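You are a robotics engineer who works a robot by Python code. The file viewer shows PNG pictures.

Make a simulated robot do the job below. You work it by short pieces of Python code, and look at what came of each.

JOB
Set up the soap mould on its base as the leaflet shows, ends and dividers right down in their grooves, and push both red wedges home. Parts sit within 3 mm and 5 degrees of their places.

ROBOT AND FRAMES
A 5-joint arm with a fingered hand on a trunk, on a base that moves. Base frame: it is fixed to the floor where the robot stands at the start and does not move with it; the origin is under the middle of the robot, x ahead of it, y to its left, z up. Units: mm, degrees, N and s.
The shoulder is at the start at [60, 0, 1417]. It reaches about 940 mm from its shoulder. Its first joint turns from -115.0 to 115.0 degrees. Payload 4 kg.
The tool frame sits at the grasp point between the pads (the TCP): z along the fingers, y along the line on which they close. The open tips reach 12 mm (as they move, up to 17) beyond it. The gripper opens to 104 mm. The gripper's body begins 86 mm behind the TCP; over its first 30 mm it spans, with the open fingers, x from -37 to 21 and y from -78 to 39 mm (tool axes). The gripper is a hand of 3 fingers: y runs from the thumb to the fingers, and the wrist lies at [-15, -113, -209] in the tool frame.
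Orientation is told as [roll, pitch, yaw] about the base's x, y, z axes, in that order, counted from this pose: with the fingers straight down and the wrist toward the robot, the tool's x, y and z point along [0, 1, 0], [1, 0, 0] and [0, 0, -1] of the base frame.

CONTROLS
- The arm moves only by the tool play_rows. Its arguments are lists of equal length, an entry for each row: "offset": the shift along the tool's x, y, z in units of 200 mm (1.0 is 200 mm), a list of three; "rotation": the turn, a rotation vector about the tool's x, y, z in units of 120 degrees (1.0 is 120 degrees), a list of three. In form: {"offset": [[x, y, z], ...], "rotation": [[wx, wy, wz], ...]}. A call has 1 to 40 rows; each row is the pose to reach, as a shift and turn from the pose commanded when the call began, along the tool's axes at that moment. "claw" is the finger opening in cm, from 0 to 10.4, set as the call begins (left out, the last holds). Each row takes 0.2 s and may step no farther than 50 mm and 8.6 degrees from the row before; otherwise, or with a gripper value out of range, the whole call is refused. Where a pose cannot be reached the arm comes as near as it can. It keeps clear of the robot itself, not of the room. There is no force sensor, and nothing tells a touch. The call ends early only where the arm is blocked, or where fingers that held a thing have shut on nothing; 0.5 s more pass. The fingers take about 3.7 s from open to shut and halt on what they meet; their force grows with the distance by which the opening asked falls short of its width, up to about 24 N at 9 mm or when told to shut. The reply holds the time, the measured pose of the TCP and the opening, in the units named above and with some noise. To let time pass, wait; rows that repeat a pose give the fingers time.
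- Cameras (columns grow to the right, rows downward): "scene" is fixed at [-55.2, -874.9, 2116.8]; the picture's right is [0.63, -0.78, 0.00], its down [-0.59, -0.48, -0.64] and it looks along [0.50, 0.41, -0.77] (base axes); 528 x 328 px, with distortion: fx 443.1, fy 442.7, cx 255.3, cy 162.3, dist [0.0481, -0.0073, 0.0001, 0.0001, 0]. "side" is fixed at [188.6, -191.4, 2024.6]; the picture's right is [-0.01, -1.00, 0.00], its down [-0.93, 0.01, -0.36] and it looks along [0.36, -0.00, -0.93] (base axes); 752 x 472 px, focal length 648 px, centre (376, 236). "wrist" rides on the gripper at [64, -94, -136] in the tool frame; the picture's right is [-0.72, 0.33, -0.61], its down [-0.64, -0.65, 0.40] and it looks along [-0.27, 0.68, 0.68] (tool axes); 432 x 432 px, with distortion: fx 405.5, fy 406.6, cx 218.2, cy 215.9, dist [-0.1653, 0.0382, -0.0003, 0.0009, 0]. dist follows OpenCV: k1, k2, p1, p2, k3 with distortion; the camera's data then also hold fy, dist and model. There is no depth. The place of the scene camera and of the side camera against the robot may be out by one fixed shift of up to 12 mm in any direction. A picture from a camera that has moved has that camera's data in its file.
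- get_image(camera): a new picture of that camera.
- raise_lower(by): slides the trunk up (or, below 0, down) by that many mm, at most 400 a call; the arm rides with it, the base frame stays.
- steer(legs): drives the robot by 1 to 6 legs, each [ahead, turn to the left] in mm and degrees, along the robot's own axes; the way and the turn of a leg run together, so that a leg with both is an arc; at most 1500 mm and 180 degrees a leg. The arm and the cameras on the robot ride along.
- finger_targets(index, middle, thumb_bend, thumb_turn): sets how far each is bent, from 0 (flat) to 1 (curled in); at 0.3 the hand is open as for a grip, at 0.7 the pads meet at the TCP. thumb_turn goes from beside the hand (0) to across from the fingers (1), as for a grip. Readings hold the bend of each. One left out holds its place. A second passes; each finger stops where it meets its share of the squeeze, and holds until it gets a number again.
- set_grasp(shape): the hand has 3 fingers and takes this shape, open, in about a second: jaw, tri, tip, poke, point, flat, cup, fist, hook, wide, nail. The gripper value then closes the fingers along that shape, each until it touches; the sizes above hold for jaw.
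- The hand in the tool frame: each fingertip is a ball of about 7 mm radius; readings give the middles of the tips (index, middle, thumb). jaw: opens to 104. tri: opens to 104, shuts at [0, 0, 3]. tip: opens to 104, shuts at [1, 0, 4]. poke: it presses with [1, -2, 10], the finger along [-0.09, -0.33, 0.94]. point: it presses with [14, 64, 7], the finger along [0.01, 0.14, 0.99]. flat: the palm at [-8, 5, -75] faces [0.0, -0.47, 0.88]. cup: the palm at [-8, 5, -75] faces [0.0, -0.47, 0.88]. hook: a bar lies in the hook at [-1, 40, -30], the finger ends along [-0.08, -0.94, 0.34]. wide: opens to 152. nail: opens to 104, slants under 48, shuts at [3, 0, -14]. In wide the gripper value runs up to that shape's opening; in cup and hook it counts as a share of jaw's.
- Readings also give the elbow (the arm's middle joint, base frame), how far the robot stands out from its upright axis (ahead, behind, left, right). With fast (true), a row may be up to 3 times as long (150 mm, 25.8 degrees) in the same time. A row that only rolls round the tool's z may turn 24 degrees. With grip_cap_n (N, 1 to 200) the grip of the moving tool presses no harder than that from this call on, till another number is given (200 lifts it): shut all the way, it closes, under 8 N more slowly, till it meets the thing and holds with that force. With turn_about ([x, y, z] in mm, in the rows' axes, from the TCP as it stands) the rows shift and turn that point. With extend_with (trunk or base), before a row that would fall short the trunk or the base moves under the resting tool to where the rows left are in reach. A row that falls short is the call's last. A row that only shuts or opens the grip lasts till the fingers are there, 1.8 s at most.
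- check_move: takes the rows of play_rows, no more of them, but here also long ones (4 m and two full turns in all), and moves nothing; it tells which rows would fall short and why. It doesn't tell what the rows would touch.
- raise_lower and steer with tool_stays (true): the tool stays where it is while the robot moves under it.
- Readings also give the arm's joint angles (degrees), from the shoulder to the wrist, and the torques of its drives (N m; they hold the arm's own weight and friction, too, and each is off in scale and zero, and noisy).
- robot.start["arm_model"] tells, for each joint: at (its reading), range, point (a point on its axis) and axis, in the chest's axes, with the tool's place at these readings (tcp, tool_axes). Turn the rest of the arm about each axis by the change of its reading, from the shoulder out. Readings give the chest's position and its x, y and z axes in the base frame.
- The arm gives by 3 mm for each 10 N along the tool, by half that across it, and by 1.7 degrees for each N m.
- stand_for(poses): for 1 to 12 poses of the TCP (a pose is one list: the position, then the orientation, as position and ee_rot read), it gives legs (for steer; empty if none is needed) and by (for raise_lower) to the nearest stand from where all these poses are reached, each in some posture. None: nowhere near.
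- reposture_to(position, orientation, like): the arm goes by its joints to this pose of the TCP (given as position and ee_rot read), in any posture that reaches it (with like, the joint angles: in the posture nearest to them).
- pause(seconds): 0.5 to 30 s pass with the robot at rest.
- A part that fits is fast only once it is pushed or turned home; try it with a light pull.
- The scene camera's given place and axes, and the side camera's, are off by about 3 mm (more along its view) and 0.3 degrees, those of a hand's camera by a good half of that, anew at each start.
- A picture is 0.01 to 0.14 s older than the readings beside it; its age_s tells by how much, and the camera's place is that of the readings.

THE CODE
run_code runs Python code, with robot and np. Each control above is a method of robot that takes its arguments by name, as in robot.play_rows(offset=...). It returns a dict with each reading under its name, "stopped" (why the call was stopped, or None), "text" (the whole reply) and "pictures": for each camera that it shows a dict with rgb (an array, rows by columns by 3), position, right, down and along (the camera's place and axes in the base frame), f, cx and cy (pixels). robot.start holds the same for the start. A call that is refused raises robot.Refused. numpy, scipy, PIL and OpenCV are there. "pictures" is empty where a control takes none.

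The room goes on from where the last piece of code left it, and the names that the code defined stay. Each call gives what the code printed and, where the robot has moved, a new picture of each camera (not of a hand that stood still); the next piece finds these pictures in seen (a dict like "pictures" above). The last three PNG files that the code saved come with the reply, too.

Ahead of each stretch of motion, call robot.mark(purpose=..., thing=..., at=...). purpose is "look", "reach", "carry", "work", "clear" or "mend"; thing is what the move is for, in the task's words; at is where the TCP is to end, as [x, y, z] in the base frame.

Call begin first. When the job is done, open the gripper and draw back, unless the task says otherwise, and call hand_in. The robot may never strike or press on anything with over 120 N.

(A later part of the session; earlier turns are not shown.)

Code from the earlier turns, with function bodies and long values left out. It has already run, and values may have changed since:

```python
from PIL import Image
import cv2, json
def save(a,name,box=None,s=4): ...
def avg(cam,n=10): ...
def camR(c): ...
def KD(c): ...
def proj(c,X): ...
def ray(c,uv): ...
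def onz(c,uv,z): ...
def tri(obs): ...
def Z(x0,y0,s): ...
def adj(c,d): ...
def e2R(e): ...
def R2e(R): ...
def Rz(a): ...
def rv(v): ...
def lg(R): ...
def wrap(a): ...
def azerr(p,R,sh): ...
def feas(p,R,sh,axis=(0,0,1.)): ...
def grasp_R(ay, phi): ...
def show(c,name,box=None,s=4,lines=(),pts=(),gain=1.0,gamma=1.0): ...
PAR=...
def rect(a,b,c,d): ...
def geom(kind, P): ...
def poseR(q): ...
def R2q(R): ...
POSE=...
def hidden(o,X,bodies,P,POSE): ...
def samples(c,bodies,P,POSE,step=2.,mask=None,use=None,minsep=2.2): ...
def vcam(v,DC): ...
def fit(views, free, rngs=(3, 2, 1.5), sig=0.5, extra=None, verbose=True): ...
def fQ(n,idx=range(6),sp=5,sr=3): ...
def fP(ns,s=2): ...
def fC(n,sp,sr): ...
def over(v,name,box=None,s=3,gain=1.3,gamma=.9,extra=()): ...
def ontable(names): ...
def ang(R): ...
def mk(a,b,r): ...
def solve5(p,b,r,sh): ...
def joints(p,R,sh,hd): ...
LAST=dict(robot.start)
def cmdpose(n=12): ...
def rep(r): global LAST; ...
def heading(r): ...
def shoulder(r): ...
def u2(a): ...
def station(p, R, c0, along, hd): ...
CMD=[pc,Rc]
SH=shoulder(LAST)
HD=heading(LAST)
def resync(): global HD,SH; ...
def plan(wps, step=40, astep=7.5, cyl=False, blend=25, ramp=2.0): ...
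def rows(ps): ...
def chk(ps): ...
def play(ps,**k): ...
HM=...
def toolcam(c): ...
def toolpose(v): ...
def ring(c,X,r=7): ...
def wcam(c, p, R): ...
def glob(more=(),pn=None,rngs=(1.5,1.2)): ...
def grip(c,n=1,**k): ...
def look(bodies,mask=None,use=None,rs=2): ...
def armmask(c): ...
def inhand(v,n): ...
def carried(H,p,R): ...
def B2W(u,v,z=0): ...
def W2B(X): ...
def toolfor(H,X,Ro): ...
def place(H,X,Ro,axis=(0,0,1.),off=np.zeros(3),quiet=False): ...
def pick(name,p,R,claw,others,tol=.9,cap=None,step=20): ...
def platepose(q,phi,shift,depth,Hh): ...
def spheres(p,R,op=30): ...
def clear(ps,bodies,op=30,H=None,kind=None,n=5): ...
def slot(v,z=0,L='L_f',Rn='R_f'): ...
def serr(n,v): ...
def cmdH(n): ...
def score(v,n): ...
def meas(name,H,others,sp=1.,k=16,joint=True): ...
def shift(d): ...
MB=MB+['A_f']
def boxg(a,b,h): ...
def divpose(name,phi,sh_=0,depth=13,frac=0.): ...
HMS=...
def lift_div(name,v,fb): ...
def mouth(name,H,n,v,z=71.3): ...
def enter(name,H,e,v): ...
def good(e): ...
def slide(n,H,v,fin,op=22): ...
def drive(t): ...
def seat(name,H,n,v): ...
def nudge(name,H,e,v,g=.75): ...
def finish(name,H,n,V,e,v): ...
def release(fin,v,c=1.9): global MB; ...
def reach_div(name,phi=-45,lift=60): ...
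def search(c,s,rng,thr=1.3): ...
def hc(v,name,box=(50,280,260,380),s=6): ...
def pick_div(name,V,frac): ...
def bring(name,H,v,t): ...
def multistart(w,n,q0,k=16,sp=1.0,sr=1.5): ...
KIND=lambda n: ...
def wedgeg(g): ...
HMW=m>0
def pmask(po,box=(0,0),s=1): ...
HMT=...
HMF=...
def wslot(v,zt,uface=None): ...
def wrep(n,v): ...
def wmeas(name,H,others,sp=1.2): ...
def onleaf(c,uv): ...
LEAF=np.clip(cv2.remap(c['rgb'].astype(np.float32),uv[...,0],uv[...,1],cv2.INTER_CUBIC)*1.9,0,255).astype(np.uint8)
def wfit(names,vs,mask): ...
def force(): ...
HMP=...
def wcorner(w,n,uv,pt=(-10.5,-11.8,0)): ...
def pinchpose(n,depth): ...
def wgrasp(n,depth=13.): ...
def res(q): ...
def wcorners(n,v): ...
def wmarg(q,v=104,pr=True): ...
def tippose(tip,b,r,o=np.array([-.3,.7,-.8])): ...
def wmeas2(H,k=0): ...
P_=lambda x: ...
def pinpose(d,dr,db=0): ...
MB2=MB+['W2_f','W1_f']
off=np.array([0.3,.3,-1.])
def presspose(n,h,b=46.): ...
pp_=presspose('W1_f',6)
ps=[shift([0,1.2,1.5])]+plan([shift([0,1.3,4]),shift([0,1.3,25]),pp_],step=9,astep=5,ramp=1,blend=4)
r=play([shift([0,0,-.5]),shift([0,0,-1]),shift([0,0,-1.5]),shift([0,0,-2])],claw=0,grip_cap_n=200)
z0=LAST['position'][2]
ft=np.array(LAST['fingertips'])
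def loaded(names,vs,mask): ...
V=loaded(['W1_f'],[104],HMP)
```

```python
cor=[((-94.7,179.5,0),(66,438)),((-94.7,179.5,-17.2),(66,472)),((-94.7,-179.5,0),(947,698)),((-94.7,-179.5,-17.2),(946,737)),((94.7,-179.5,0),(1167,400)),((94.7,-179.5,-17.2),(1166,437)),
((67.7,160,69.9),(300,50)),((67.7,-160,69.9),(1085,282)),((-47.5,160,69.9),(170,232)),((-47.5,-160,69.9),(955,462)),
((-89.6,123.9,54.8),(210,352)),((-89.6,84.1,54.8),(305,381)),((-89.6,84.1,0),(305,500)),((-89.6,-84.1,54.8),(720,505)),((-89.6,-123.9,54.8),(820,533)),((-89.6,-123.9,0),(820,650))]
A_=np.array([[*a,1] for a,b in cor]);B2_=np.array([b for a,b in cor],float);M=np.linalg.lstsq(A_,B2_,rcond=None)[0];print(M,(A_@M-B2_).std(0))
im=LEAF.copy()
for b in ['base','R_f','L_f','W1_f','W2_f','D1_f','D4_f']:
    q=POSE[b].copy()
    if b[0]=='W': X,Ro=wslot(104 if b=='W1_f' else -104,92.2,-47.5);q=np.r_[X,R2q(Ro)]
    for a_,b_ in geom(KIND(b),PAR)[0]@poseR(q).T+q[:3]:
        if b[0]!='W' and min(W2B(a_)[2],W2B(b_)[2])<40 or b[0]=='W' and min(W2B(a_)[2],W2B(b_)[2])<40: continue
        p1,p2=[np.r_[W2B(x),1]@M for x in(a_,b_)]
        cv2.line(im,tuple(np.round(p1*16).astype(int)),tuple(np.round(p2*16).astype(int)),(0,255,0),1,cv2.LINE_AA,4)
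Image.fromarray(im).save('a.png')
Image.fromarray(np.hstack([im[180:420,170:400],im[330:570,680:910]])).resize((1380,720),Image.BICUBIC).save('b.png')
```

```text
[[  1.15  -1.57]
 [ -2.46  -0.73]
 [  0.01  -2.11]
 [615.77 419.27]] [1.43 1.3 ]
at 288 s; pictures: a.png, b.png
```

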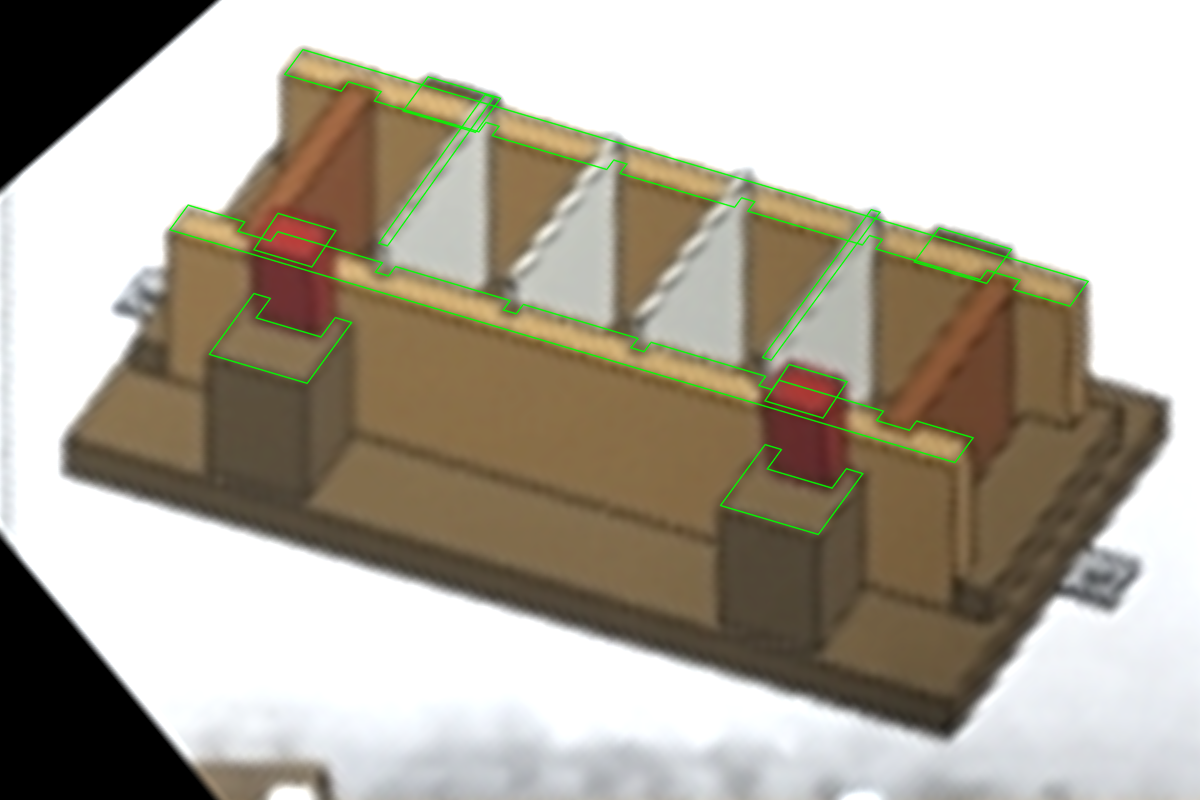

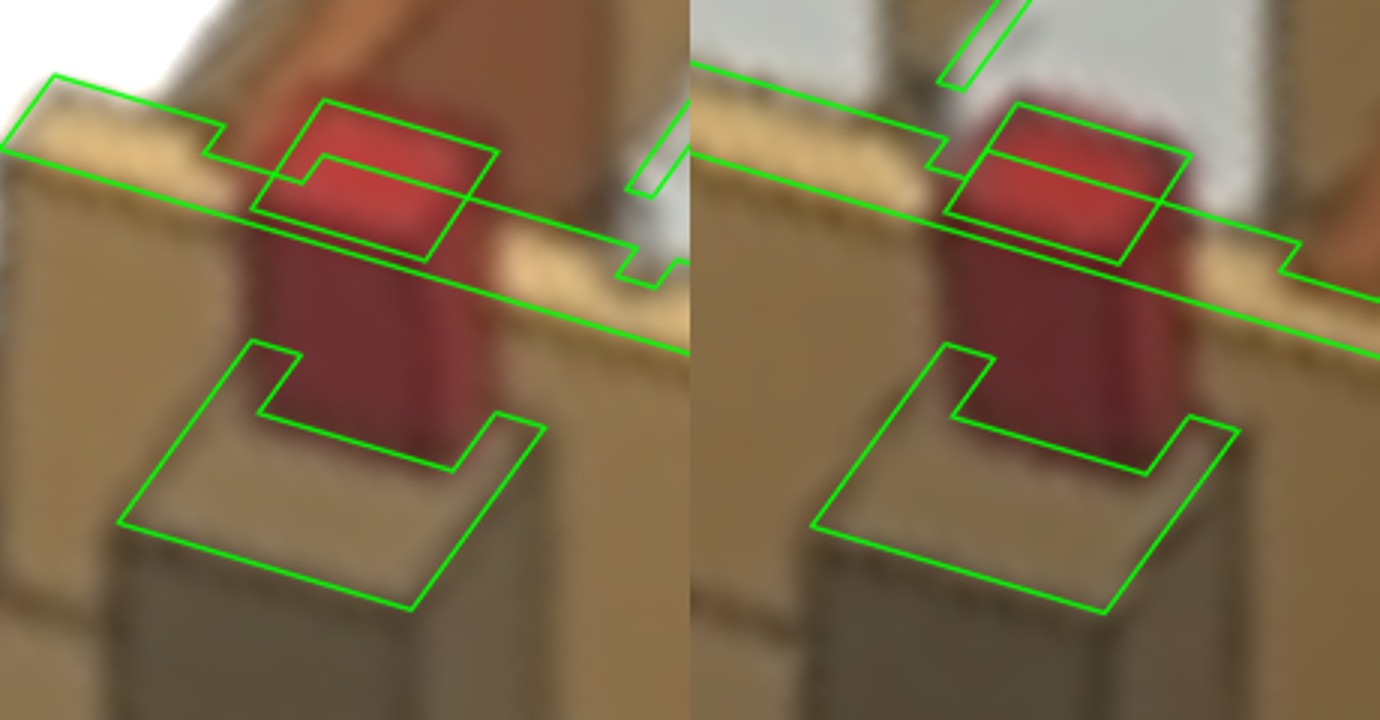

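```python
robot.mark(purpose='work',thing='light pull on the second red wedge',at=list(POSE['W1_f'][:3]-[0,0,8]))
play([shift([-z*.03,0,z]) for z in (6,14,22,27)])
off=np.array([.2,.4,-.9])
def pinchpose(n,depth):
    q=POSE[n];R=solve5(q[:3],46.,0.,SH)
    p=q[:3]-poseR(q)[:,2]*depth-R@np.array([-2.0,-.8,3.5])-off
    return p,solve5(p,46.,0.,SH)
pq=pinchpose('W1_f',11.5);print(pq[0]-CMD[0])
ps=[tuple(CMD)]*5+plan([(np.r_[pq[0][:2],CMD[0][2]-5],pq[1]),pq],step=9,ramp=1,blend=3)
if clear(ps,MB,29)>2:
    play(ps,claw=3.0)
    V=wfit(['W1_f'],[104],HMW|HMT);over(V[0],'a.png',(0,200,260,432),4)
```

```text
t 288.8 stop None pos [480.3, -125.0, 965.4] rot [-0.1, -6.9, 0.2] grip 0.2 base [-30.0, -199.1, 92.9] chest [-30.0, -199.0, 1190.3] hd 93.22
  j [93.2, 29.0, 0.0, 127.2, 0.0, -20.1, -0.2] tq [-0.44, -14.67, -0.15, -4.73, -0.1, -0.67, 0.08] tips [[5.4, 2.6, 3.9], [-9.8, 0.8, 2.9], [0.0, -0.6, 0.4]]
  err [0.17 0.49 0.82] [-0.1   0.1   0.21]
[  0.35  -0.31 -21.33]
[('R_f', (5.7, 'index', 8)), ('B_f', (8.4, 'index', 8)), ('D1_f', (9.1, 'middle', 8)), ('base', (16.1, 'thumb', 8)), ('D2_f', (61.3, 'middle', 8))]
t 291.8 stop None pos [479.6, -126.1, 942.9] rot [-0.2, -6.9, 0.1] grip 29.8 base [-30.0, -199.1, 92.9] chest [-29.6, -199.0, 1190.6] hd 93.20
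  j [93.4, 32.6, 0.0, 127.0, 0.0, -23.5, -0.3] tq [-0.52, -15.79, 0.05, -4.2, -0.06, -0.75, 0.12] tips [[6.8, 22.2, 3.5], [-10.5, 22.4, 4.3], [-0.7, -23.1, 3.1]]
  err [-0.87 -0.29 -0.35] [-0.2   0.1   0.13]
rep-cmd [-1.96 -0.5  -0.68] [-0.28 -0.1   0.09]
views [('W116', 827, 0.23), ('S116', 629, 0.17), ('C116', 271, 0.11)]

W116 [-0.39  0.06 -0.99 -0.18  0.15 -0.07] sd [0.29 0.32 0.34 0.07 0.09 0.06]
R_f [ 494.63 -233.15  858.82    0.01    0.04   -1.77] sd [0.19 0.17 0.06]
L_f [ 594.14 -236.66  858.95    0.05    0.04  178.22] sd [0.12 0.06]
W1_f [ 479.31 -127.02  950.33   -0.89   -4.02   -1.94] sd [0.48 0.31 0.58 0.54 0.61 0.58]
WEDGE far top edge [-0.25  1.57 92.79] far tip edge [-1.25  0.16  2.01] angles [-0.89 -4.02 -0.16] side face u -47.56
tool-cmd [-1.62 -0.92 -1.18] [-0.32  0.1  -0.02] R_f [-39.68  -0.01   0.55] L_f [59.9  -0.44  0.68]
[[ 21.07   7.96 -10.48]
 [ 21.88  -9.31 -11.48]
 [-23.92  -1.   -12.47]]
at 292 s; pictures: scene, wrist, side, a.png
```

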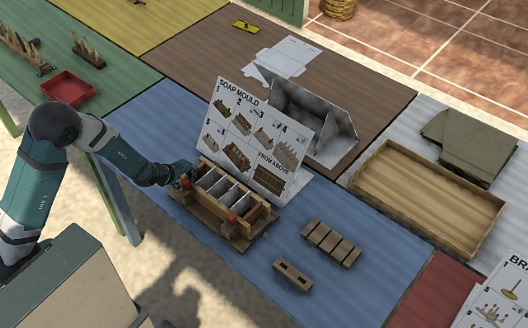

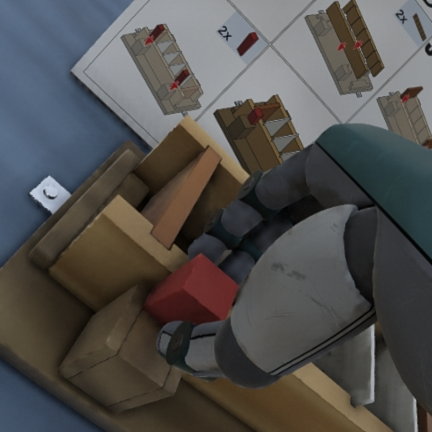

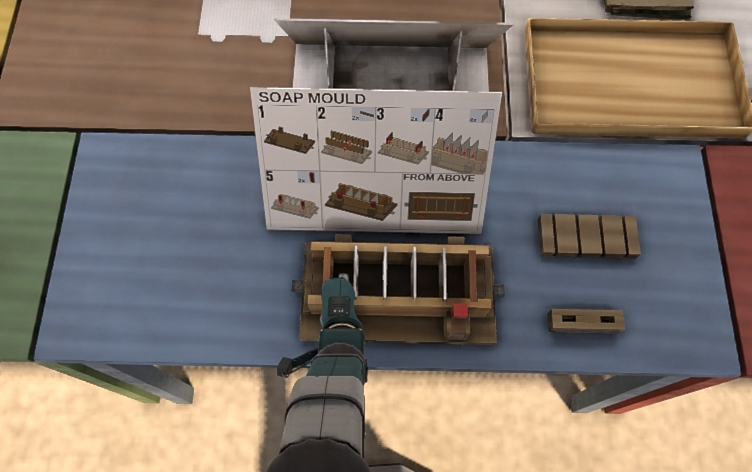

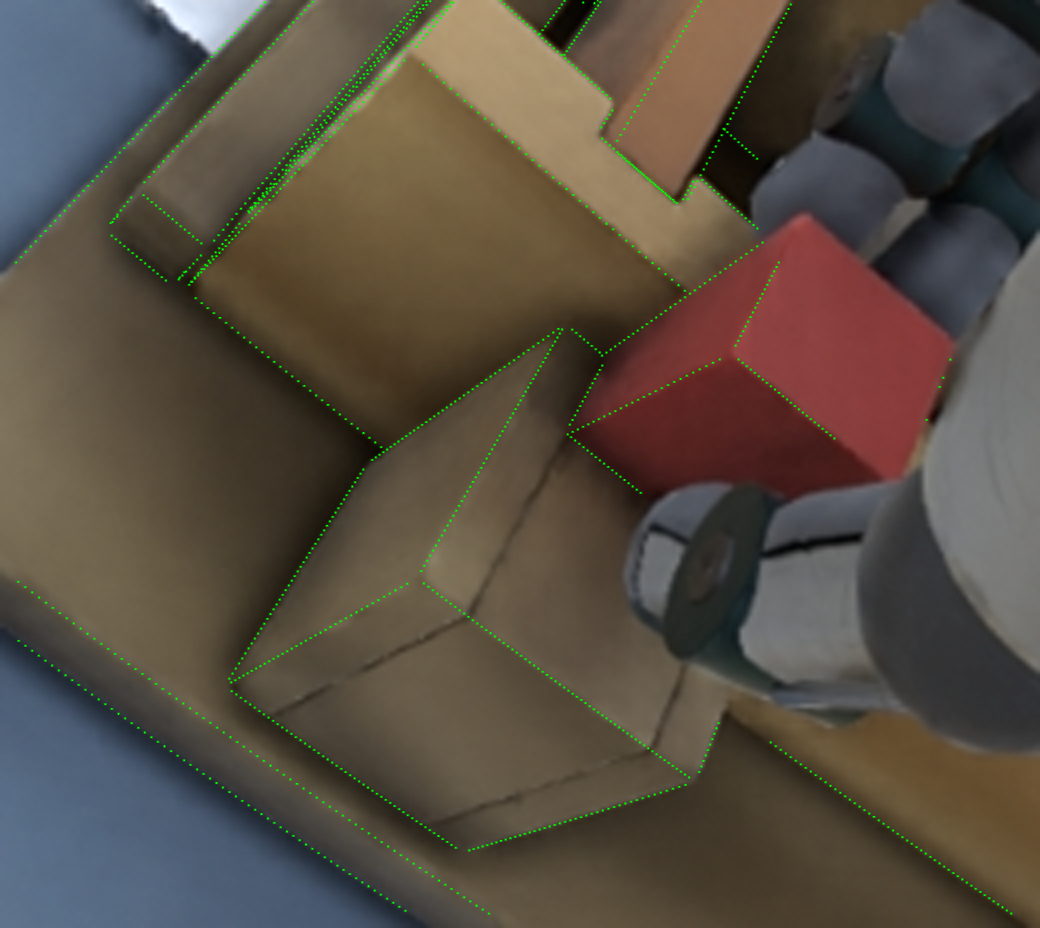

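```python
play([shift([.6,.2,0])]*4,claw=0,grip_cap_n=7)
V=wfit(['W1_f'],[104],HMF)
tq0=np.array(LAST['joint torques'])
play([shift([0,0,2]),shift([0,0,4.])]);force()
V=loaded(['W1_f'],[104],HMF);over(V[0],'a.png',(0,200,260,432),4)
```

```text
t 293.6 stop None pos [479.1, -125.9, 943.8] rot [-0.2, -6.9, 0.1] grip 17.7 base [-30.0, -199.1, 92.9] chest [-28.1, -199.9, 1190.8] hd 93.20
  j [93.3, 32.5, 0.0, 126.8, 0.0, -23.3, -0.3] tq [-0.94, -14.95, -0.17, -2.72, -0.04, -0.38, 0.06] tips [[6.9, 16.3, 4.0], [-10.5, 15.3, 4.1], [-0.2, -15.6, 2.1]]
  err [-1.97 -0.29  0.55] [-0.2   0.1   0.11]
rep-cmd [-0.44 -0.15 -0.58] [-0.15  0.13  0.21]
views [('W117', 836, 0.2), ('S117', 623, 0.18), ('C117', 260, 0.1)]

W117 [-0.48  0.58 -0.17 -0.23  0.02 -0.12] sd [0.28 0.32 0.32 0.07 0.08 0.06]
R_f [ 494.59 -233.15  858.82    0.01    0.06   -1.79] sd [0.19 0.17 0.06]
L_f [ 594.15 -236.66  858.95    0.05    0.04  178.25] sd [0.12 0.06]
W1_f [ 479.12 -126.94  950.67   -0.95   -4.02   -1.95] sd [0.55 0.35 0.7  0.53 0.63 0.58]
WEDGE far top edge [-0.44  1.63 93.14] far tip edge [-1.44  0.14  2.36] angles [-0.95 -4.02 -0.17] side face u -47.56
tool-cmd [-0.89 -0.19 -0.28] [-0.3   0.08 -0.01] R_f [-39.72  -0.01   0.55] L_f [59.9  -0.44  0.68]
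[[ 16.72   8.8  -10.8 ]
 [ 16.31  -8.62 -11.19]
 [-14.98   0.63 -10.63]]
t 294.3 stop None pos [479.6, -124.9, 946.4] rot [-0.2, -6.9, 0.2] grip 17.3 base [-30.0, -199.2, 92.9] chest [-28.3, -200.0, 1190.8] hd 93.20
  j [93.2, 32.1, 0.0, 126.9, 0.0, -22.9, -0.2] tq [-1.13, -15.6, -0.15, -3.56, -0.09, -0.54, 0.12] tips [[6.9, 16.3, 4.0], [-10.5, 15.3, 4.1], [-0.4, -15.2, 1.9]]
  err [-1.47  0.71 -0.85] [-0.2   0.1   0.21]
force up, out [-0.73 -0.67] per joint [-1.27 -2.8  -1.17]
rep-cmd [-0.15  1.21  0.7 ] [ 0.2   0.01 -0.09]
views [('W118', 833, 0.2), ('S118', 626, 0.17), ('C118', 264, 0.1)]

W118 [ 0.24 -0.49 -1.32 -0.11  0.01 -0.09] sd [0.29 0.31 0.33 0.07 0.08 0.06]
R_f [ 494.62 -233.15  858.82    0.01    0.04   -1.79] sd [0.19 0.17 0.06]
L_f [ 594.16 -236.66  858.95    0.05    0.04  178.24] sd [0.12 0.06]
W1_f [ 479.24 -126.65  951.86   -1.22   -3.95   -2.18] sd [0.55 0.34 0.72 0.5  0.61 0.55]
WEDGE far top edge [-0.35  1.89 94.31] far tip edge [-1.47 -0.03  3.54] angles [-1.22 -3.95 -0.41] side face u -47.54
tool-cmd [-0.01 -0.17 -0.99] [-0.01  0.02 -0.13] R_f [-39.69  -0.01   0.55] L_f [59.91 -0.44  0.68]
[[ 16.05   9.33  -9.43]
 [ 15.74  -8.09  -9.93]
 [-15.21   0.8   -9.12]]
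at 294 s; pictures: scene, wrist, side, a.png
```

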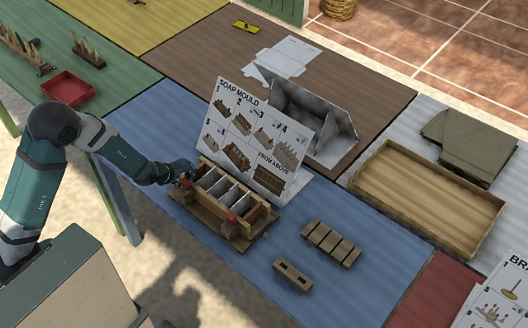

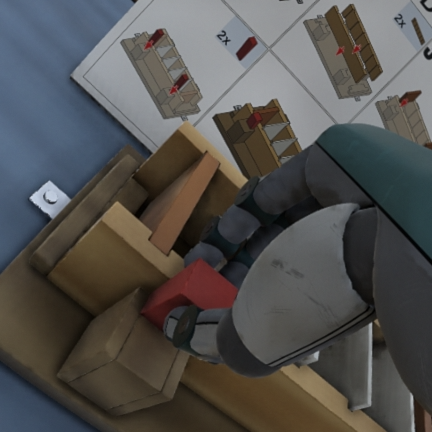

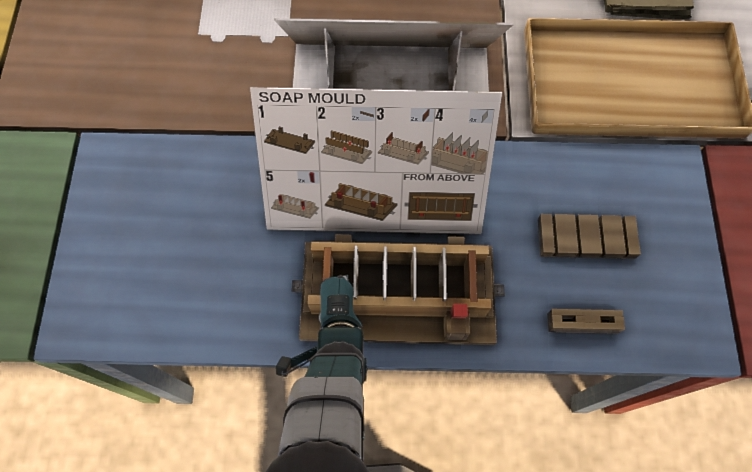

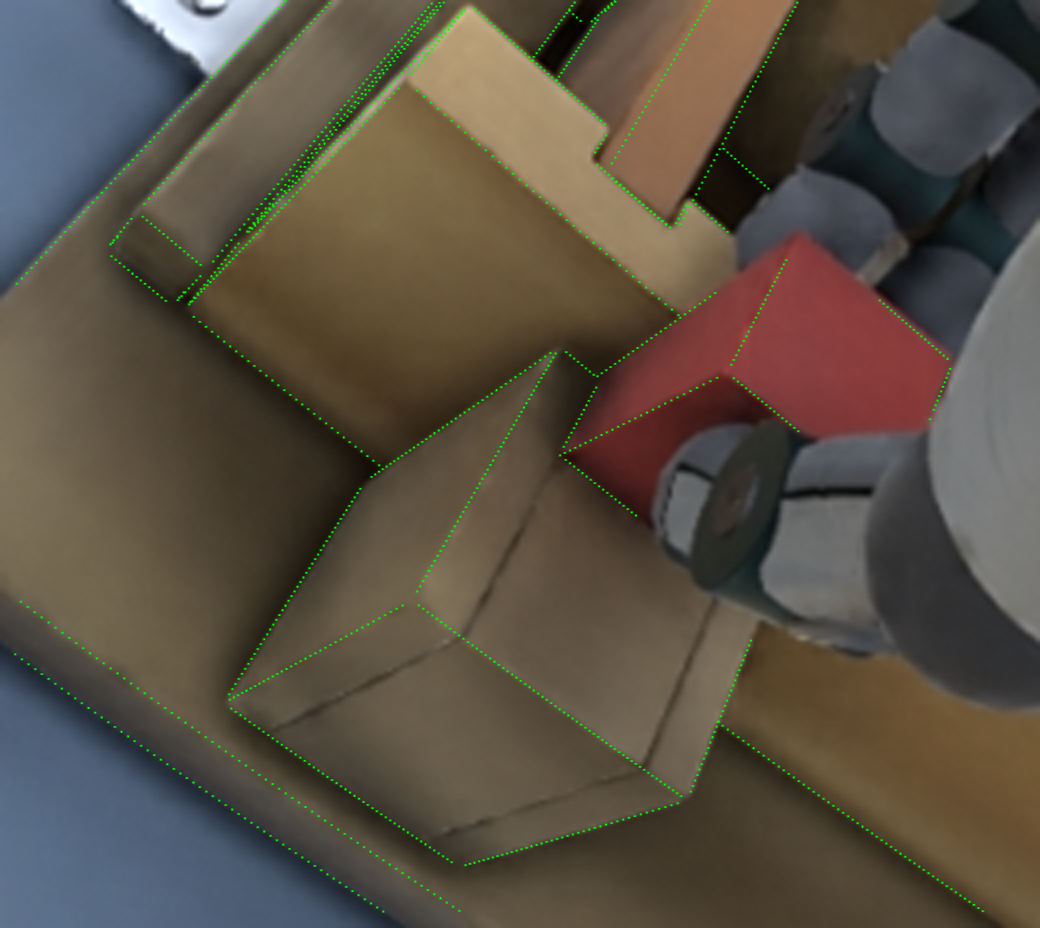

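```python
POSE['W1_f']=np.array([479.3,-126.9,950.35,-.9,-4.,-1.9]);off=np.array([-.2,.3,-1.])
pp_=presspose('W1_f',6);print(pp_[0]-CMD[0])
robot.mark(purpose='work',thing='push the second red wedge home',at=list(pp_[0]-[0,0,6]))
ps=[tuple(CMD)]*2+plan([shift([-.5,0,14]),pp_],step=10,ramp=1,blend=5)
play(ps,claw=2.9)
grip(0,1,grip_cap_n=200)
V=wfit(['W1_f'],[104],HMP|HMS);over(V[0],'a.png',(0,200,260,432),4)
def press(nm,v,extra=16):
    global tq0,V
    H=inhand(V[0],nm);ft=(np.array(LAST['fingertips'])-H[0])@H[1]
    du=1.5-ft[:,0].mean();dv_=-.6-ft[:2,1].mean();gap=ft[:2,2].min()-7;print('press',du,dv_,gap)
    if max(abs(du),abs(dv_))>4 or LAST['grip_width']>2: return False
    tq0=np.array(LAST['joint torques'])
    zs=[gap*.3,gap*.65,gap]+list(np.linspace(gap,gap+extra,5)[1:])
    play([shift([du*min(1,(i+1)/2)+max(0,z-gap)*.04,dv_*min(1,(i+1)/2),-z]) for i,z in enumerate(zs)]);force()
    V=loaded([nm],[v],HMP);over(V[0],'a.png',(0,200,260,432),4);return True
press('W1_f',104)
```

```text
[-1.97  0.01 20.37]
t 296.5 stop None pos [477.9, -124.9, 968.9] rot [-0.1, -6.9, 0.2] grip 28.7 base [-30.0, -199.1, 92.9] chest [-28.5, -199.9, 1190.8] hd 93.20
  j [93.2, 28.3, 0.0, 127.6, 0.0, -19.9, -0.2] tq [-0.72, -15.09, 0.02, -4.8, -0.06, -0.71, 0.05] tips [[6.6, 21.6, 3.7], [-11.5, 22.1, 4.1], [0.3, -22.0, 2.5]]
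  err [-1.2   0.7   1.27] [-0.1   0.1   0.22]
t 298.2 stop None pos [477.9, -124.9, 968.7] rot [-0.1, -6.9, 0.2] grip 0.2 base [-30.0, -199.1, 92.9] chest [-28.4, -199.9, 1190.8] hd 93.20
  j [93.2, 28.4, 0.0, 127.6, 0.0, -19.9, -0.2] tq [-0.7, -14.83, 0.02, -4.4, -0.07, -0.7, 0.08] tips [[5.3, 4.4, 5.3], [-11.7, 2.5, 3.7], [0.1, -6.8, 3.1]]
  err [-1.2   0.7   1.07] [-0.1   0.1   0.22]
rep-cmd [-0.96  0.84 -0.06] [-0.06  0.01  0.17]
views [('W119', 896, 0.18), ('S119', 621, 0.17), ('C119', 281, 0.1)]

W119 [-0.29  1.12  0.06 -0.22  0.07 -0.06] sd [0.29 0.28 0.32 0.05 0.08 0.05]
R_f [ 494.62 -233.15  858.82    0.01    0.04   -1.77] sd [0.18 0.17 0.05]
L_f [ 594.19 -236.66  858.95    0.05    0.04  178.21] sd [0.11 0.06]
W1_f [ 479.3  -126.98  950.5    -0.95   -3.96   -1.95] sd [0.5  0.31 0.85 0.54 0.61 0.64]
WEDGE far top edge [-0.25  1.6  92.96] far tip edge [-1.35  0.1   2.18] angles [-0.95 -3.96 -0.18] side face u -47.56
tool-cmd [-0.9   1.03  0.17] [-0.25  0.07  0.02] R_f [-39.68  -0.01   0.55] L_f [59.94 -0.43  0.68]
[[ 4.51  7.61 12.39]
 [ 3.11 -9.47 13.64]
 [-6.61  2.   13.92]]
press 1.1651775641883553 0.3291457983145173 5.388321844945514
t 300.2 stop None pos [481.6, -123.8, 960.7] rot [0.0, -7.9, 0.1] grip 0.2 base [-30.0, -199.1, 92.9] chest [-32.5, -199.3, 1190.7] hd 93.20
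  j [93.1, 30.5, 0.0, 126.9, 0.0, -21.9, 0.0] tq [-0.92, 1.36, -0.11, 3.07, -0.08, 2.8, -0.28] tips [[4.1, 1.5, 2.5], [-9.8, 1.0, 3.5], [-2.1, -2.5, 1.2]]
  err [ 0.69  1.47 14.46] [ 0.   -0.9   0.09]
force up, out [34.43 -6.85] per joint [31.54 23.97 25.21]
rep-cmd [-1.98  0.4  -0.27] [ 0.19  0.01 -0.04]
views [('W120', 893, 0.2), ('S120', 623, 0.17), ('C120', 280, 0.1)]

W120 [ 0.51  0.63 -0.48 -0.19  0.12 -0.14] sd [0.29 0.29 0.31 0.06 0.08 0.06]
R_f [ 494.64 -233.15  858.82    0.01    0.09   -1.79] sd [0.18 0.16 0.06]
L_f [ 594.17 -236.66  858.95    0.05    0.04  178.21] sd [0.11 0.06]
W1_f [ 479.09 -127.87  950.73   -0.93   -3.94   -2.07] sd [0.45 0.32 0.64 0.54 0.62 0.63]
WEDGE far top edge [-0.54  0.68 93.17] far tip edge [-1.68 -0.79  2.39] angles [-0.93 -3.94 -0.3 ] side face u -47.45
tool-cmd [-0.93  0.29 -0.76] [-0.1   0.13 -0.16] R_f [-39.67  -0.01   0.55] L_f [59.93 -0.43  0.68]
[[ 3.57  8.47  6.84]
 [ 3.63 -5.42  5.58]
 [-0.28  2.11  7.77]]
at 300 s; pictures: scene, wrist, side, a.png
```

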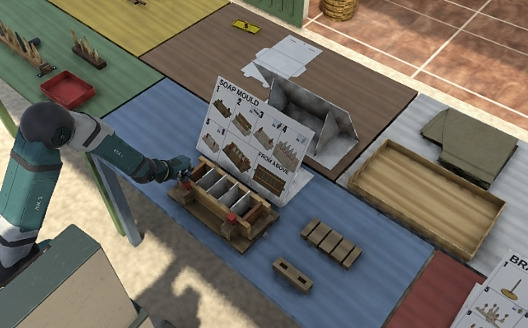

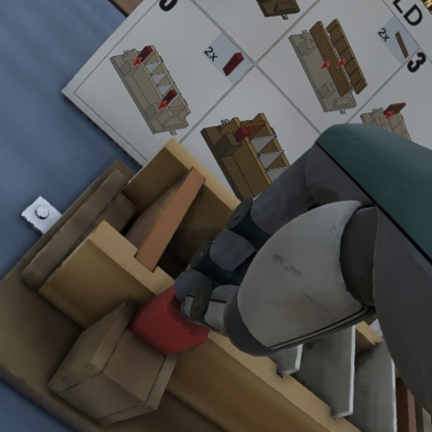

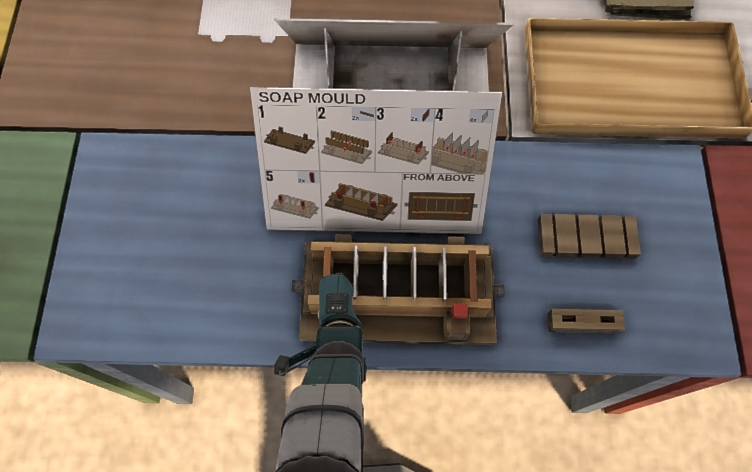

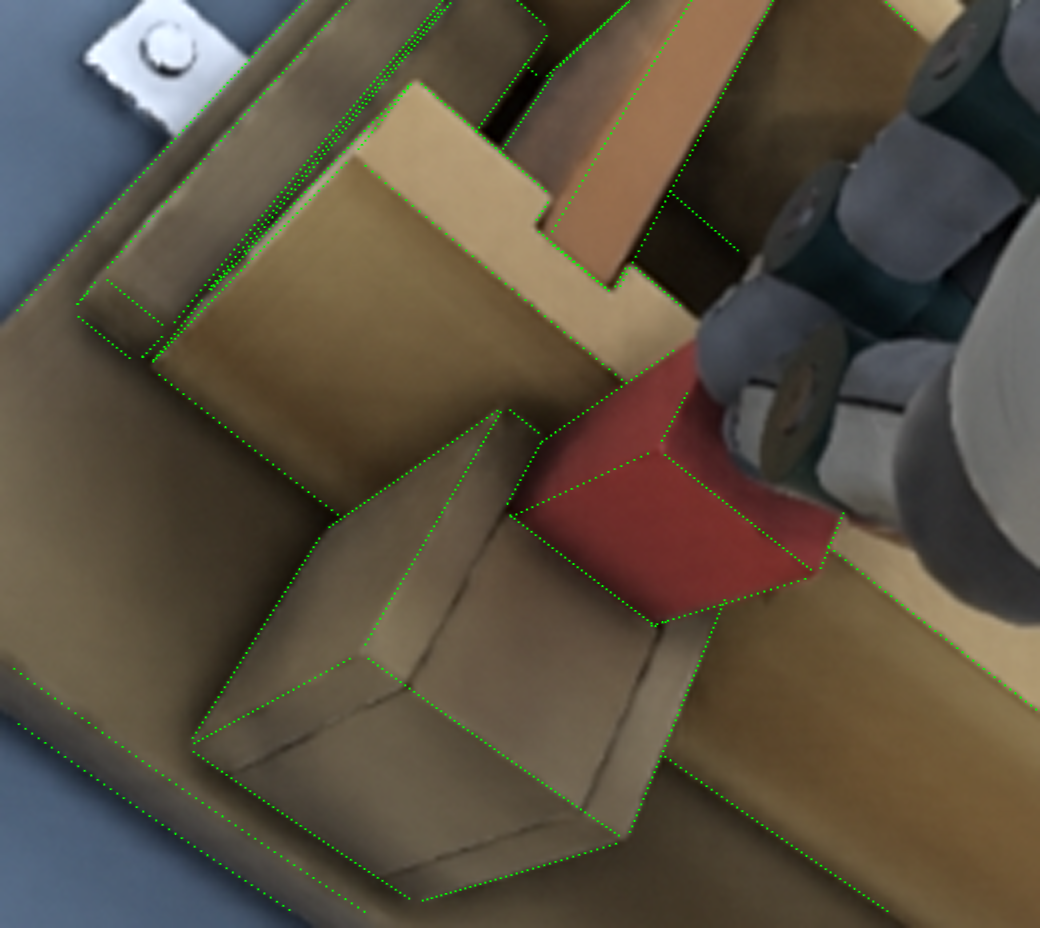

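```python
p2=POSE['W2_f'][:3]+[0,2,10]
t=(p2[1]-CMD[0][1])/u2(HD)[1];dx=p2[0]-(CMD[0][0]+t*u2(HD)[0]);print(t,dx)
robot.mark(purpose='reach',thing='top of the first red wedge',at=list(p2+[0,0,6]))
play([shift([-.2,0,6]),shift([-.5,0,14]),shift([-.6,0,22]),shift([dx*.35,0,30]),shift([dx*.8,0,34]),shift([dx,0,35])])
Vend1=wfit(['W1_f'],[104],HMP|HMS)
if clear([(CMD[0]+np.r_[t*s_*u2(HD),0],CMD[1]) for s_ in np.linspace(0,1.1,20)],MB2,2)>12:
    drive(t)
    V=wfit(['W2_f'],[-104],HMP|HMS);off=toolpose(V[0])[0]-CMD[0]
    ps=plan([presspose('W2_f',5.5)],step=8,astep=3,ramp=1)
    play(ps)
    V=wfit(['W2_f'],[-104],HMP|HMS);over(V[0],'a.png',(0,200,260,432),4)
```

```text
-208.7506597840021 -19.90294500045053
t 301.9 stop None pos [460.4, -127.1, 981.7] rot [-0.2, -7.0, 0.1] grip 0.2 base [-30.0, -199.1, 92.9] chest [-28.0, -198.6, 1191.2] hd 93.20
  j [93.4, 24.6, 0.0, 131.1, 0.0, -19.6, -0.3] tq [-0.55, -14.26, -0.09, -4.45, -0.09, -0.65, 0.05] tips [[6.8, 3.1, 4.4], [-10.1, 1.9, 3.4], [-0.7, -3.5, -0.3]]
  err [-0.61 -1.83  0.46] [-0.2  -0.    0.07]
rep-cmd [-0.63 -0.92 -0.37] [-0.08 -0.06  0.07]
views [('W121', 922, 0.17), ('S121', 626, 0.16), ('C121', 282, 0.1)]

W121 [ 0.37  0.18 -0.35 -0.27  0.06 -0.12] sd [0.31 0.28 0.36 0.05 0.08 0.04]
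R_f [ 494.61 -233.15  858.82    0.01    0.07   -1.79] sd [0.18 0.17 0.06]
L_f [ 594.19 -236.66  858.95    0.05    0.04  178.21] sd [0.11 0.05]
W1_f [ 478.95 -128.48  950.83   -0.58   -4.2    -2.05] sd [0.48 0.26 0.63 0.5  0.54 0.59]
WEDGE far top edge [-0.6   0.08 93.33] far tip edge [-1.33 -0.84  2.54] angles [-0.58 -4.2  -0.27] side face u -47.52
tool-cmd [-0.11 -1.14 -0.25] [-0.31  0.03 -0.08] R_f [-39.7   -0.01   0.55] L_f [59.95 -0.43  0.68]
[[-12.79   8.04  27.22]
 [-13.45  -8.9   28.03]
 [-19.35   0.28  31.53]]
[('W2_f', (18.3, 'thumb', 18)), ('W1_f', (19.9, 'middle', 0)), ('D4_f', (30.4, 'index', 16)), ('D3_f', (32.3, 'index', 12)), ('D2_f', (34.5, 'index', 8))]
t 304.1 stop None pos [471.4, -339.7, 981.7] rot [-0.2, -6.9, -0.3] grip 0.2 base [-16.5, -409.3, 92.7] chest [-17.1, -410.5, 1189.9] hd 92.84
  j [93.3, 24.5, 0.0, 131.2, 0.0, -19.6, -0.3] tq [-0.68, -13.9, -0.07, -4.66, -0.09, -0.68, 0.03] tips [[5.7, 0.6, 3.3], [-11.6, 1.7, 4.2], [-1.0, -9.9, 1.3]]
cmd [ 472.76 -339.11  982.04] [-0.49 46.11 -0.3 ] azerr 0.13
rep-cmd [-1.44 -0.48 -0.14] [0.07 0.02 0.04]
views [('W122', 907, 0.12), ('S122', 637, 0.16), ('C122', 181, 0.13)]

W122 [ 0.11  0.14 -0.81 -0.03 -0.03 -0.07] sd [0.36 0.42 0.32 0.08 0.09 0.07]
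R_f [ 494.64 -233.15  858.82    0.01    0.12   -1.8 ] sd [0.18 0.17 0.06]
L_f [ 594.12 -236.66  858.95    0.05    0.04  178.18] sd [0.12 0.06]
W2_f [ 472.7  -335.8   950.69   -0.13   -4.3    -1.46] sd [0.41 0.27 0.59 0.44 0.51 0.52]
WEDGE far top edge [-0.43  0.77 93.2 ] far tip edge [-0.99  0.57  2.41] angles [-0.13 -4.3   0.32] side face u -47.51
tool-cmd [-0.63 -0.21 -0.84] [-0.   -0.02 -0.05] R_f [-39.67  -0.01   0.55] L_f [59.88 -0.44  0.68]
[[  2.44   2.11  27.17]
 [  3.93 -15.16  26.32]
 [ -8.    -4.79  28.69]]
t 305.2 stop None pos [472.6, -334.1, 966.7] rot [0.0, -6.9, 0.0] grip 1.6 base [-16.5, -409.2, 92.7] chest [-17.1, -410.2, 1189.9] hd 92.84
  j [92.8, 27.1, 0.0, 130.9, 0.0, -21.9, 0.1] tq [-0.49, -14.52, -0.21, -4.13, -0.11, -0.69, 0.09] tips [[7.6, -1.2, 3.0], [-11.3, -0.5, 3.5], [-1.6, -6.4, -0.2]]
  err [-0.33 -0.11 -0.61] [-0.    0.1  -0.18]
rep-cmd [-0.46 -1.27 -1.34] [ 0.28  0.02 -0.1 ]
views [('W123', 952, 0.11), ('S123', 600, 0.16), ('C123', 185, 0.13)]

W123 [ 0.38  0.78 -0.3  -0.03  0.16 -0.19] sd [0.27 0.38 0.28 0.07 0.08 0.06]
R_f [ 494.6  -233.15  858.82    0.01    0.2    -1.78] sd [0.17 0.16 0.06]
L_f [ 594.08 -236.66  858.95    0.05    0.04  178.17] sd [0.11 0.06]
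W2_f [ 472.63 -335.86  951.16    0.04   -4.34   -1.47] sd [0.49 0.3  0.9  0.48 0.59 0.65]
WEDGE far top edge [-0.58  0.7  93.69] far tip edge [-1.07  0.76  2.89] angles [ 0.04 -4.34  0.31] side face u -47.43
tool-cmd [-0.48 -0.09 -1.41] [ 0.11  0.16 -0.24] R_f [-39.71  -0.01   0.55] L_f [59.83 -0.44  0.68]
[[-0.37  9.37 11.68]
 [ 0.81 -9.51 11.15]
 [-5.48  0.03 14.62]]
at 305 s; pictures: scene, wrist, side, a.png
```

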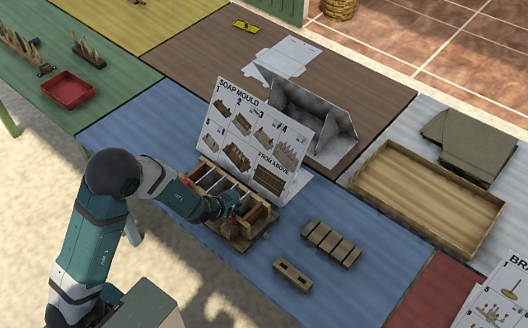

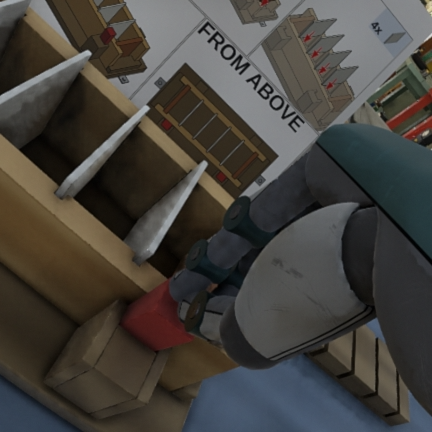

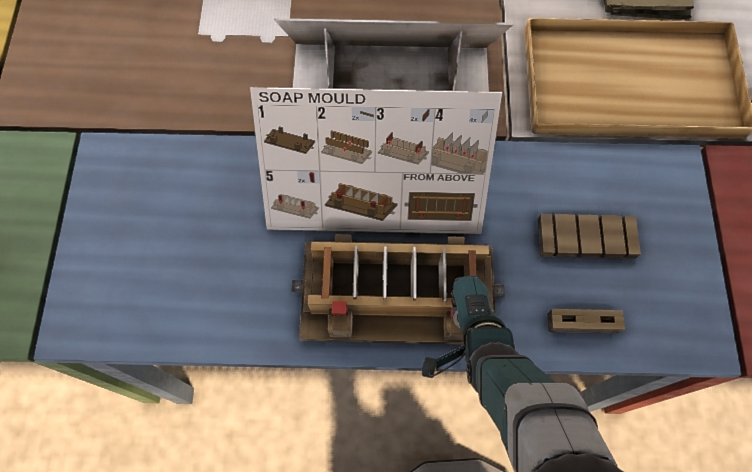

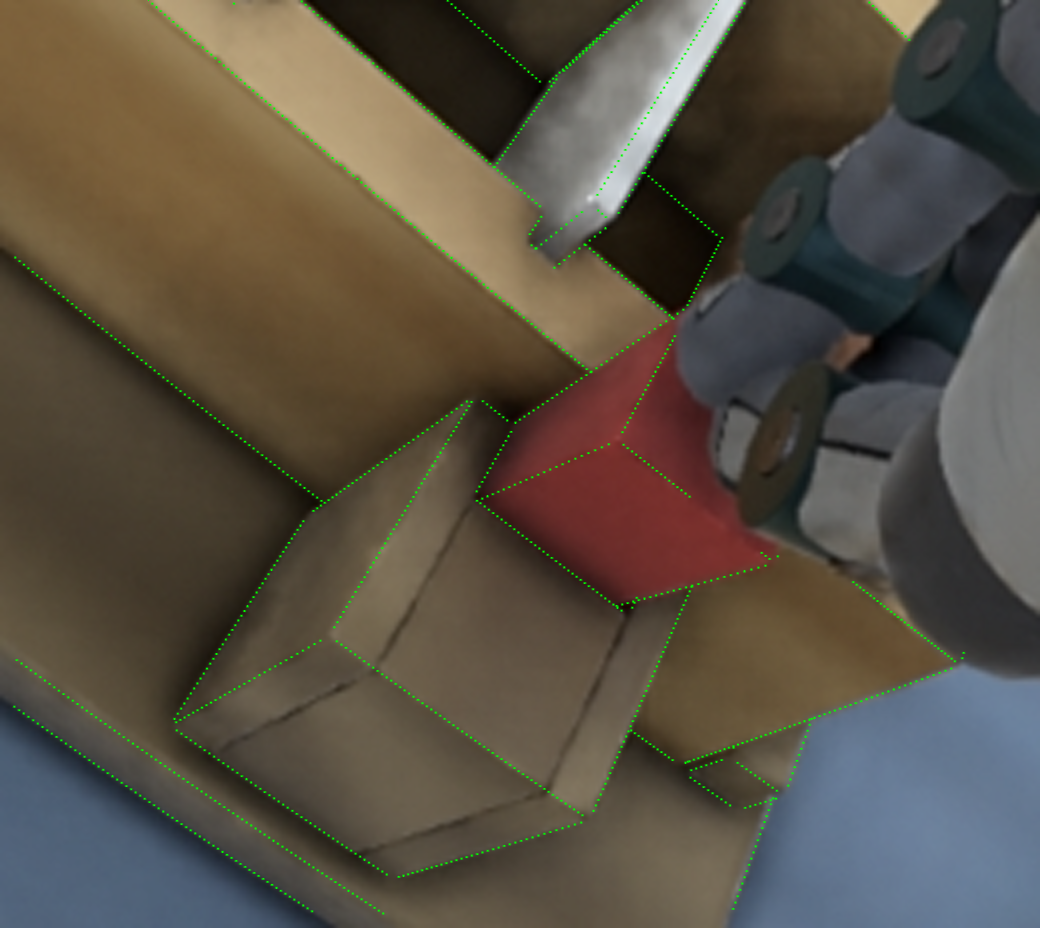

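```python
robot.mark(purpose='work',thing='push the first red wedge home',at=list(CMD[0]-[0,0,5]))
print(press('W2_f',-104,13))
```

```text
press 3.1775310070045135 -0.5326771064911563 4.154954780537787
t 307.1 stop None pos [479.1, -332.6, 959.4] rot [0.1, -7.4, 0.0] grip 3.2 base [-16.5, -409.2, 92.8] chest [-18.8, -409.3, 1191.0] hd 92.85
  j [92.6, 29.1, 0.0, 129.7, 0.0, -23.3, 0.3] tq [0.96, -2.22, -0.19, 2.89, -0.13, 2.26, -0.42] tips [[5.7, -2.9, 1.2], [-10.4, -0.6, 0.9], [-3.0, -5.3, -0.8]]
  err [2.47 1.92 9.24] [ 0.1 -0.4 -0.1]
force up, out [24.86 -2.06] per joint [24.64 23.37 20.98]
rep-cmd [-1.05 -0.86 -1.26] [ 0.18 -0.19 -0.05]
views [('W124', 942, 0.12), ('S124', 622, 0.16), ('C124', 179, 0.14)]

W124 [ 0.27 -0.28  0.13  0.02 -0.04 -0.06] sd [0.29 0.39 0.27 0.08 0.08 0.06]
R_f [ 494.62 -233.15  858.82    0.01    0.14   -1.79] sd [0.17 0.16 0.06]
L_f [ 594.11 -236.66  858.95    0.05    0.04  178.19] sd [0.12 0.06]
W2_f [ 472.7  -335.75  950.07    0.01   -4.38   -1.5 ] sd [0.46 0.31 0.69 0.49 0.59 0.65]
WEDGE far top edge [-0.47  0.8  92.6 ] far tip edge [-0.9   0.81  1.8 ] angles [ 0.01 -4.38  0.27] side face u -47.47
tool-cmd [-0.07 -0.64 -0.37] [ 0.11 -0.13 -0.09] R_f [-39.68  -0.01   0.55] L_f [59.86 -0.44  0.68]
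[[ 3.96  8.32  7.13]
 [ 6.63 -7.72  7.47]
 [ 1.67 -0.45  8.95]]
True
at 307 s; pictures: scene, wrist, side, a.png
```

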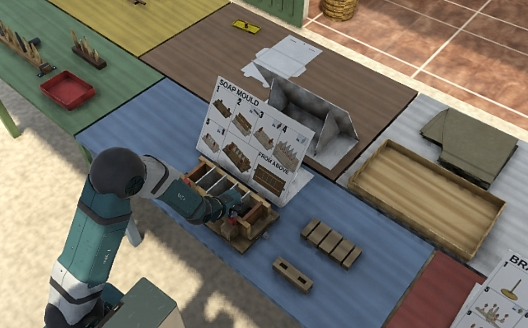

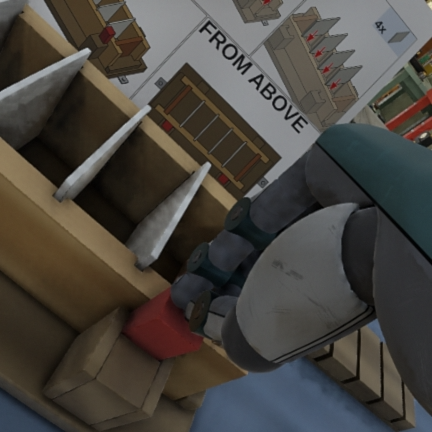

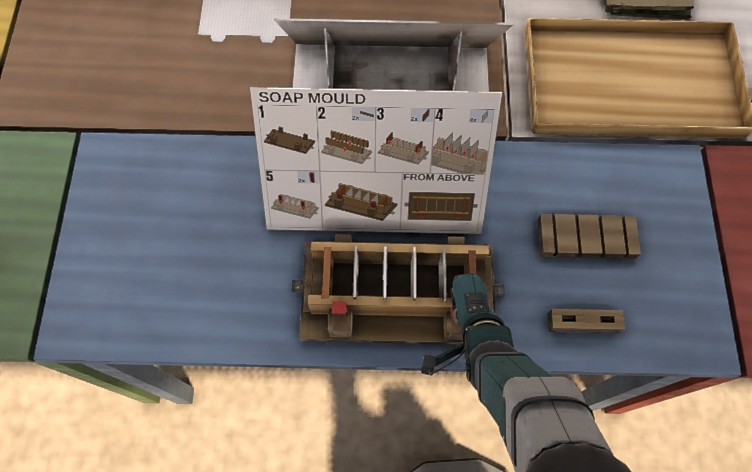

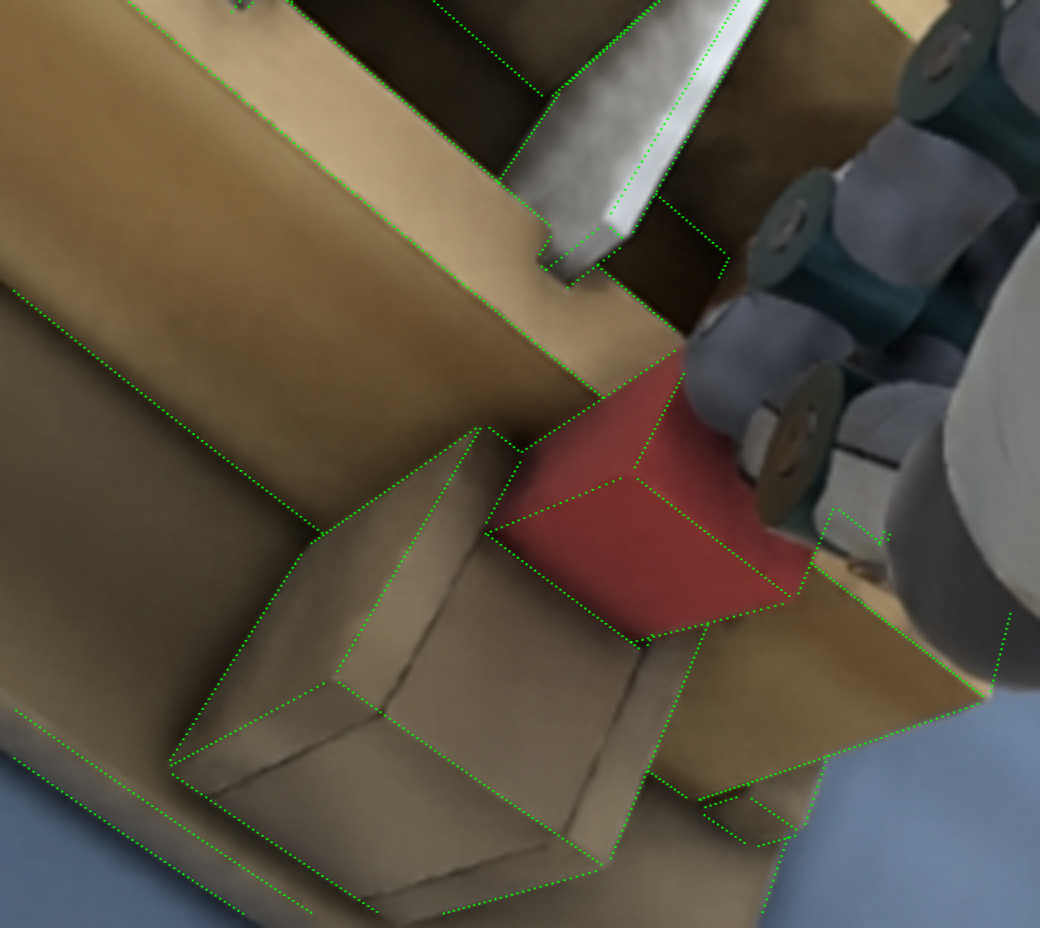

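```python
pE=CMD[0]+[-55,-60,150]
robot.mark(purpose='clear',thing='soap mould',at=list(pE))
play([shift([0,0,z]) for z in (5,12,21,28)])
ps=plan([shift([-5,0,30]),(pE,solve5(pE,52.,0,SH))],step=25,ramp=2,blend=15)
if chk(ps):
    play(ps,claw=7.)
    VF=look(MB2+['J_0','K_0'],mask=HM|HMW)
    ws=[dict(Vend1[0],use=None,bodies=MB2),dict(V[0],use=None,bodies=MB2,mask=HMP|HMT),VF[0]]
    fit([dict(VF[0],use=['base','L_f','R_f','J_0','K_0'])],fC(VF[0]['id'],2,.2),verbose=False)
    fr=[]
    for w_ in ws: fr+=fC(w_['id'],1,.15)
    for b in MB2[1:]: fr+=fQ(b,sp=1,sr=.8)
    fit(ws+list(VF[1:]),fr,rngs=(2.5,1.5,1),verbose=False)
    for b in MB2[1:]: print(b,W2B(POSE[b][:3]).round(1),R2q(Rz(POSE['base'][5]).T@poseR(POSE[b])).round(1))
    over(VF[1],'a.png',(280,225,520,355),5);over(VF[2],'b.png',(160,145,330,300),6);over(VF[0],'c.png',s=2)
```

```text
t 308.4 stop None pos [477.1, -334.1, 977.3] rot [0.1, -6.8, 0.0] grip 0.0 base [-16.5, -409.3, 92.7] chest [-17.1, -410.4, 1190.4] hd 92.84
  j [92.8, 25.6, 0.0, 130.5, 0.0, -20.0, 0.1] tq [-0.02, -13.26, 0.27, -4.75, -0.09, -0.61, 0.02] tips [[4.3, -1.5, 1.8], [-10.8, 1.6, 3.5], [-3.1, -3.4, 0.1]]
  err [ 0.47  0.42 -0.86] [ 0.1  0.2 -0.1]
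9 rows; joints min [ 92.73   1.52 130.71 -18.86   0.   344.51] max [100.47  24.14 133.2    7.75   0.   357.59]
every row is in reach
t 310.6 stop None pos [419.1, -391.6, 1101.0] rot [0.0, -1.1, -7.6] grip 68.3 base [-16.5, -409.2, 92.7] chest [-17.4, -410.5, 1190.4] hd 92.84
  j [100.3, 1.1, 0.0, 133.2, 0.0, 7.6, 0.1] tq [0.18, -8.55, -0.04, -6.82, -0.11, -0.56, 0.05] tips [[5.7, 42.2, 4.0], [-10.4, 41.4, 3.9], [0.0, -42.0, 2.2]]
  err [-2.53  2.92  0.84] [-0.01 -0.1   0.03]
rep-cmd [-2.51  1.67  0.2 ] [ 0.19 -0.17 -0.01]
L_f [60.   0.2  0.5] [  0.    0.1 180. ]
R_f [-39.7  -0.    0.5] [-0.   0.1 -0. ]
B_f [  9.5 129.7   0.4] [ 0.1 -0.1  0.4]
A_f [   9.  -129.4    0.9] [0.5 0.2 0.2]
D1_f [ 9.4 78.2  1. ] [0.1 0.3 0.8]
D2_f [ 9.  25.6  1.7] [-0.2  0.2  0.2]
D3_f [  9.5 -25.8   1.4] [-0.2  0.2  0.2]
D4_f [  9.5 -78.1   1.5] [0.1 0.2 0. ]
W2_f [ -58.1 -103.4   91.6] [ 0.  -4.4  0.1]
W1_f [-58.5 103.9  92.4] [-0.3 -4.4 -0.2]
at 311 s; pictures: scene, wrist, side, a.png, b.png, c.png
```

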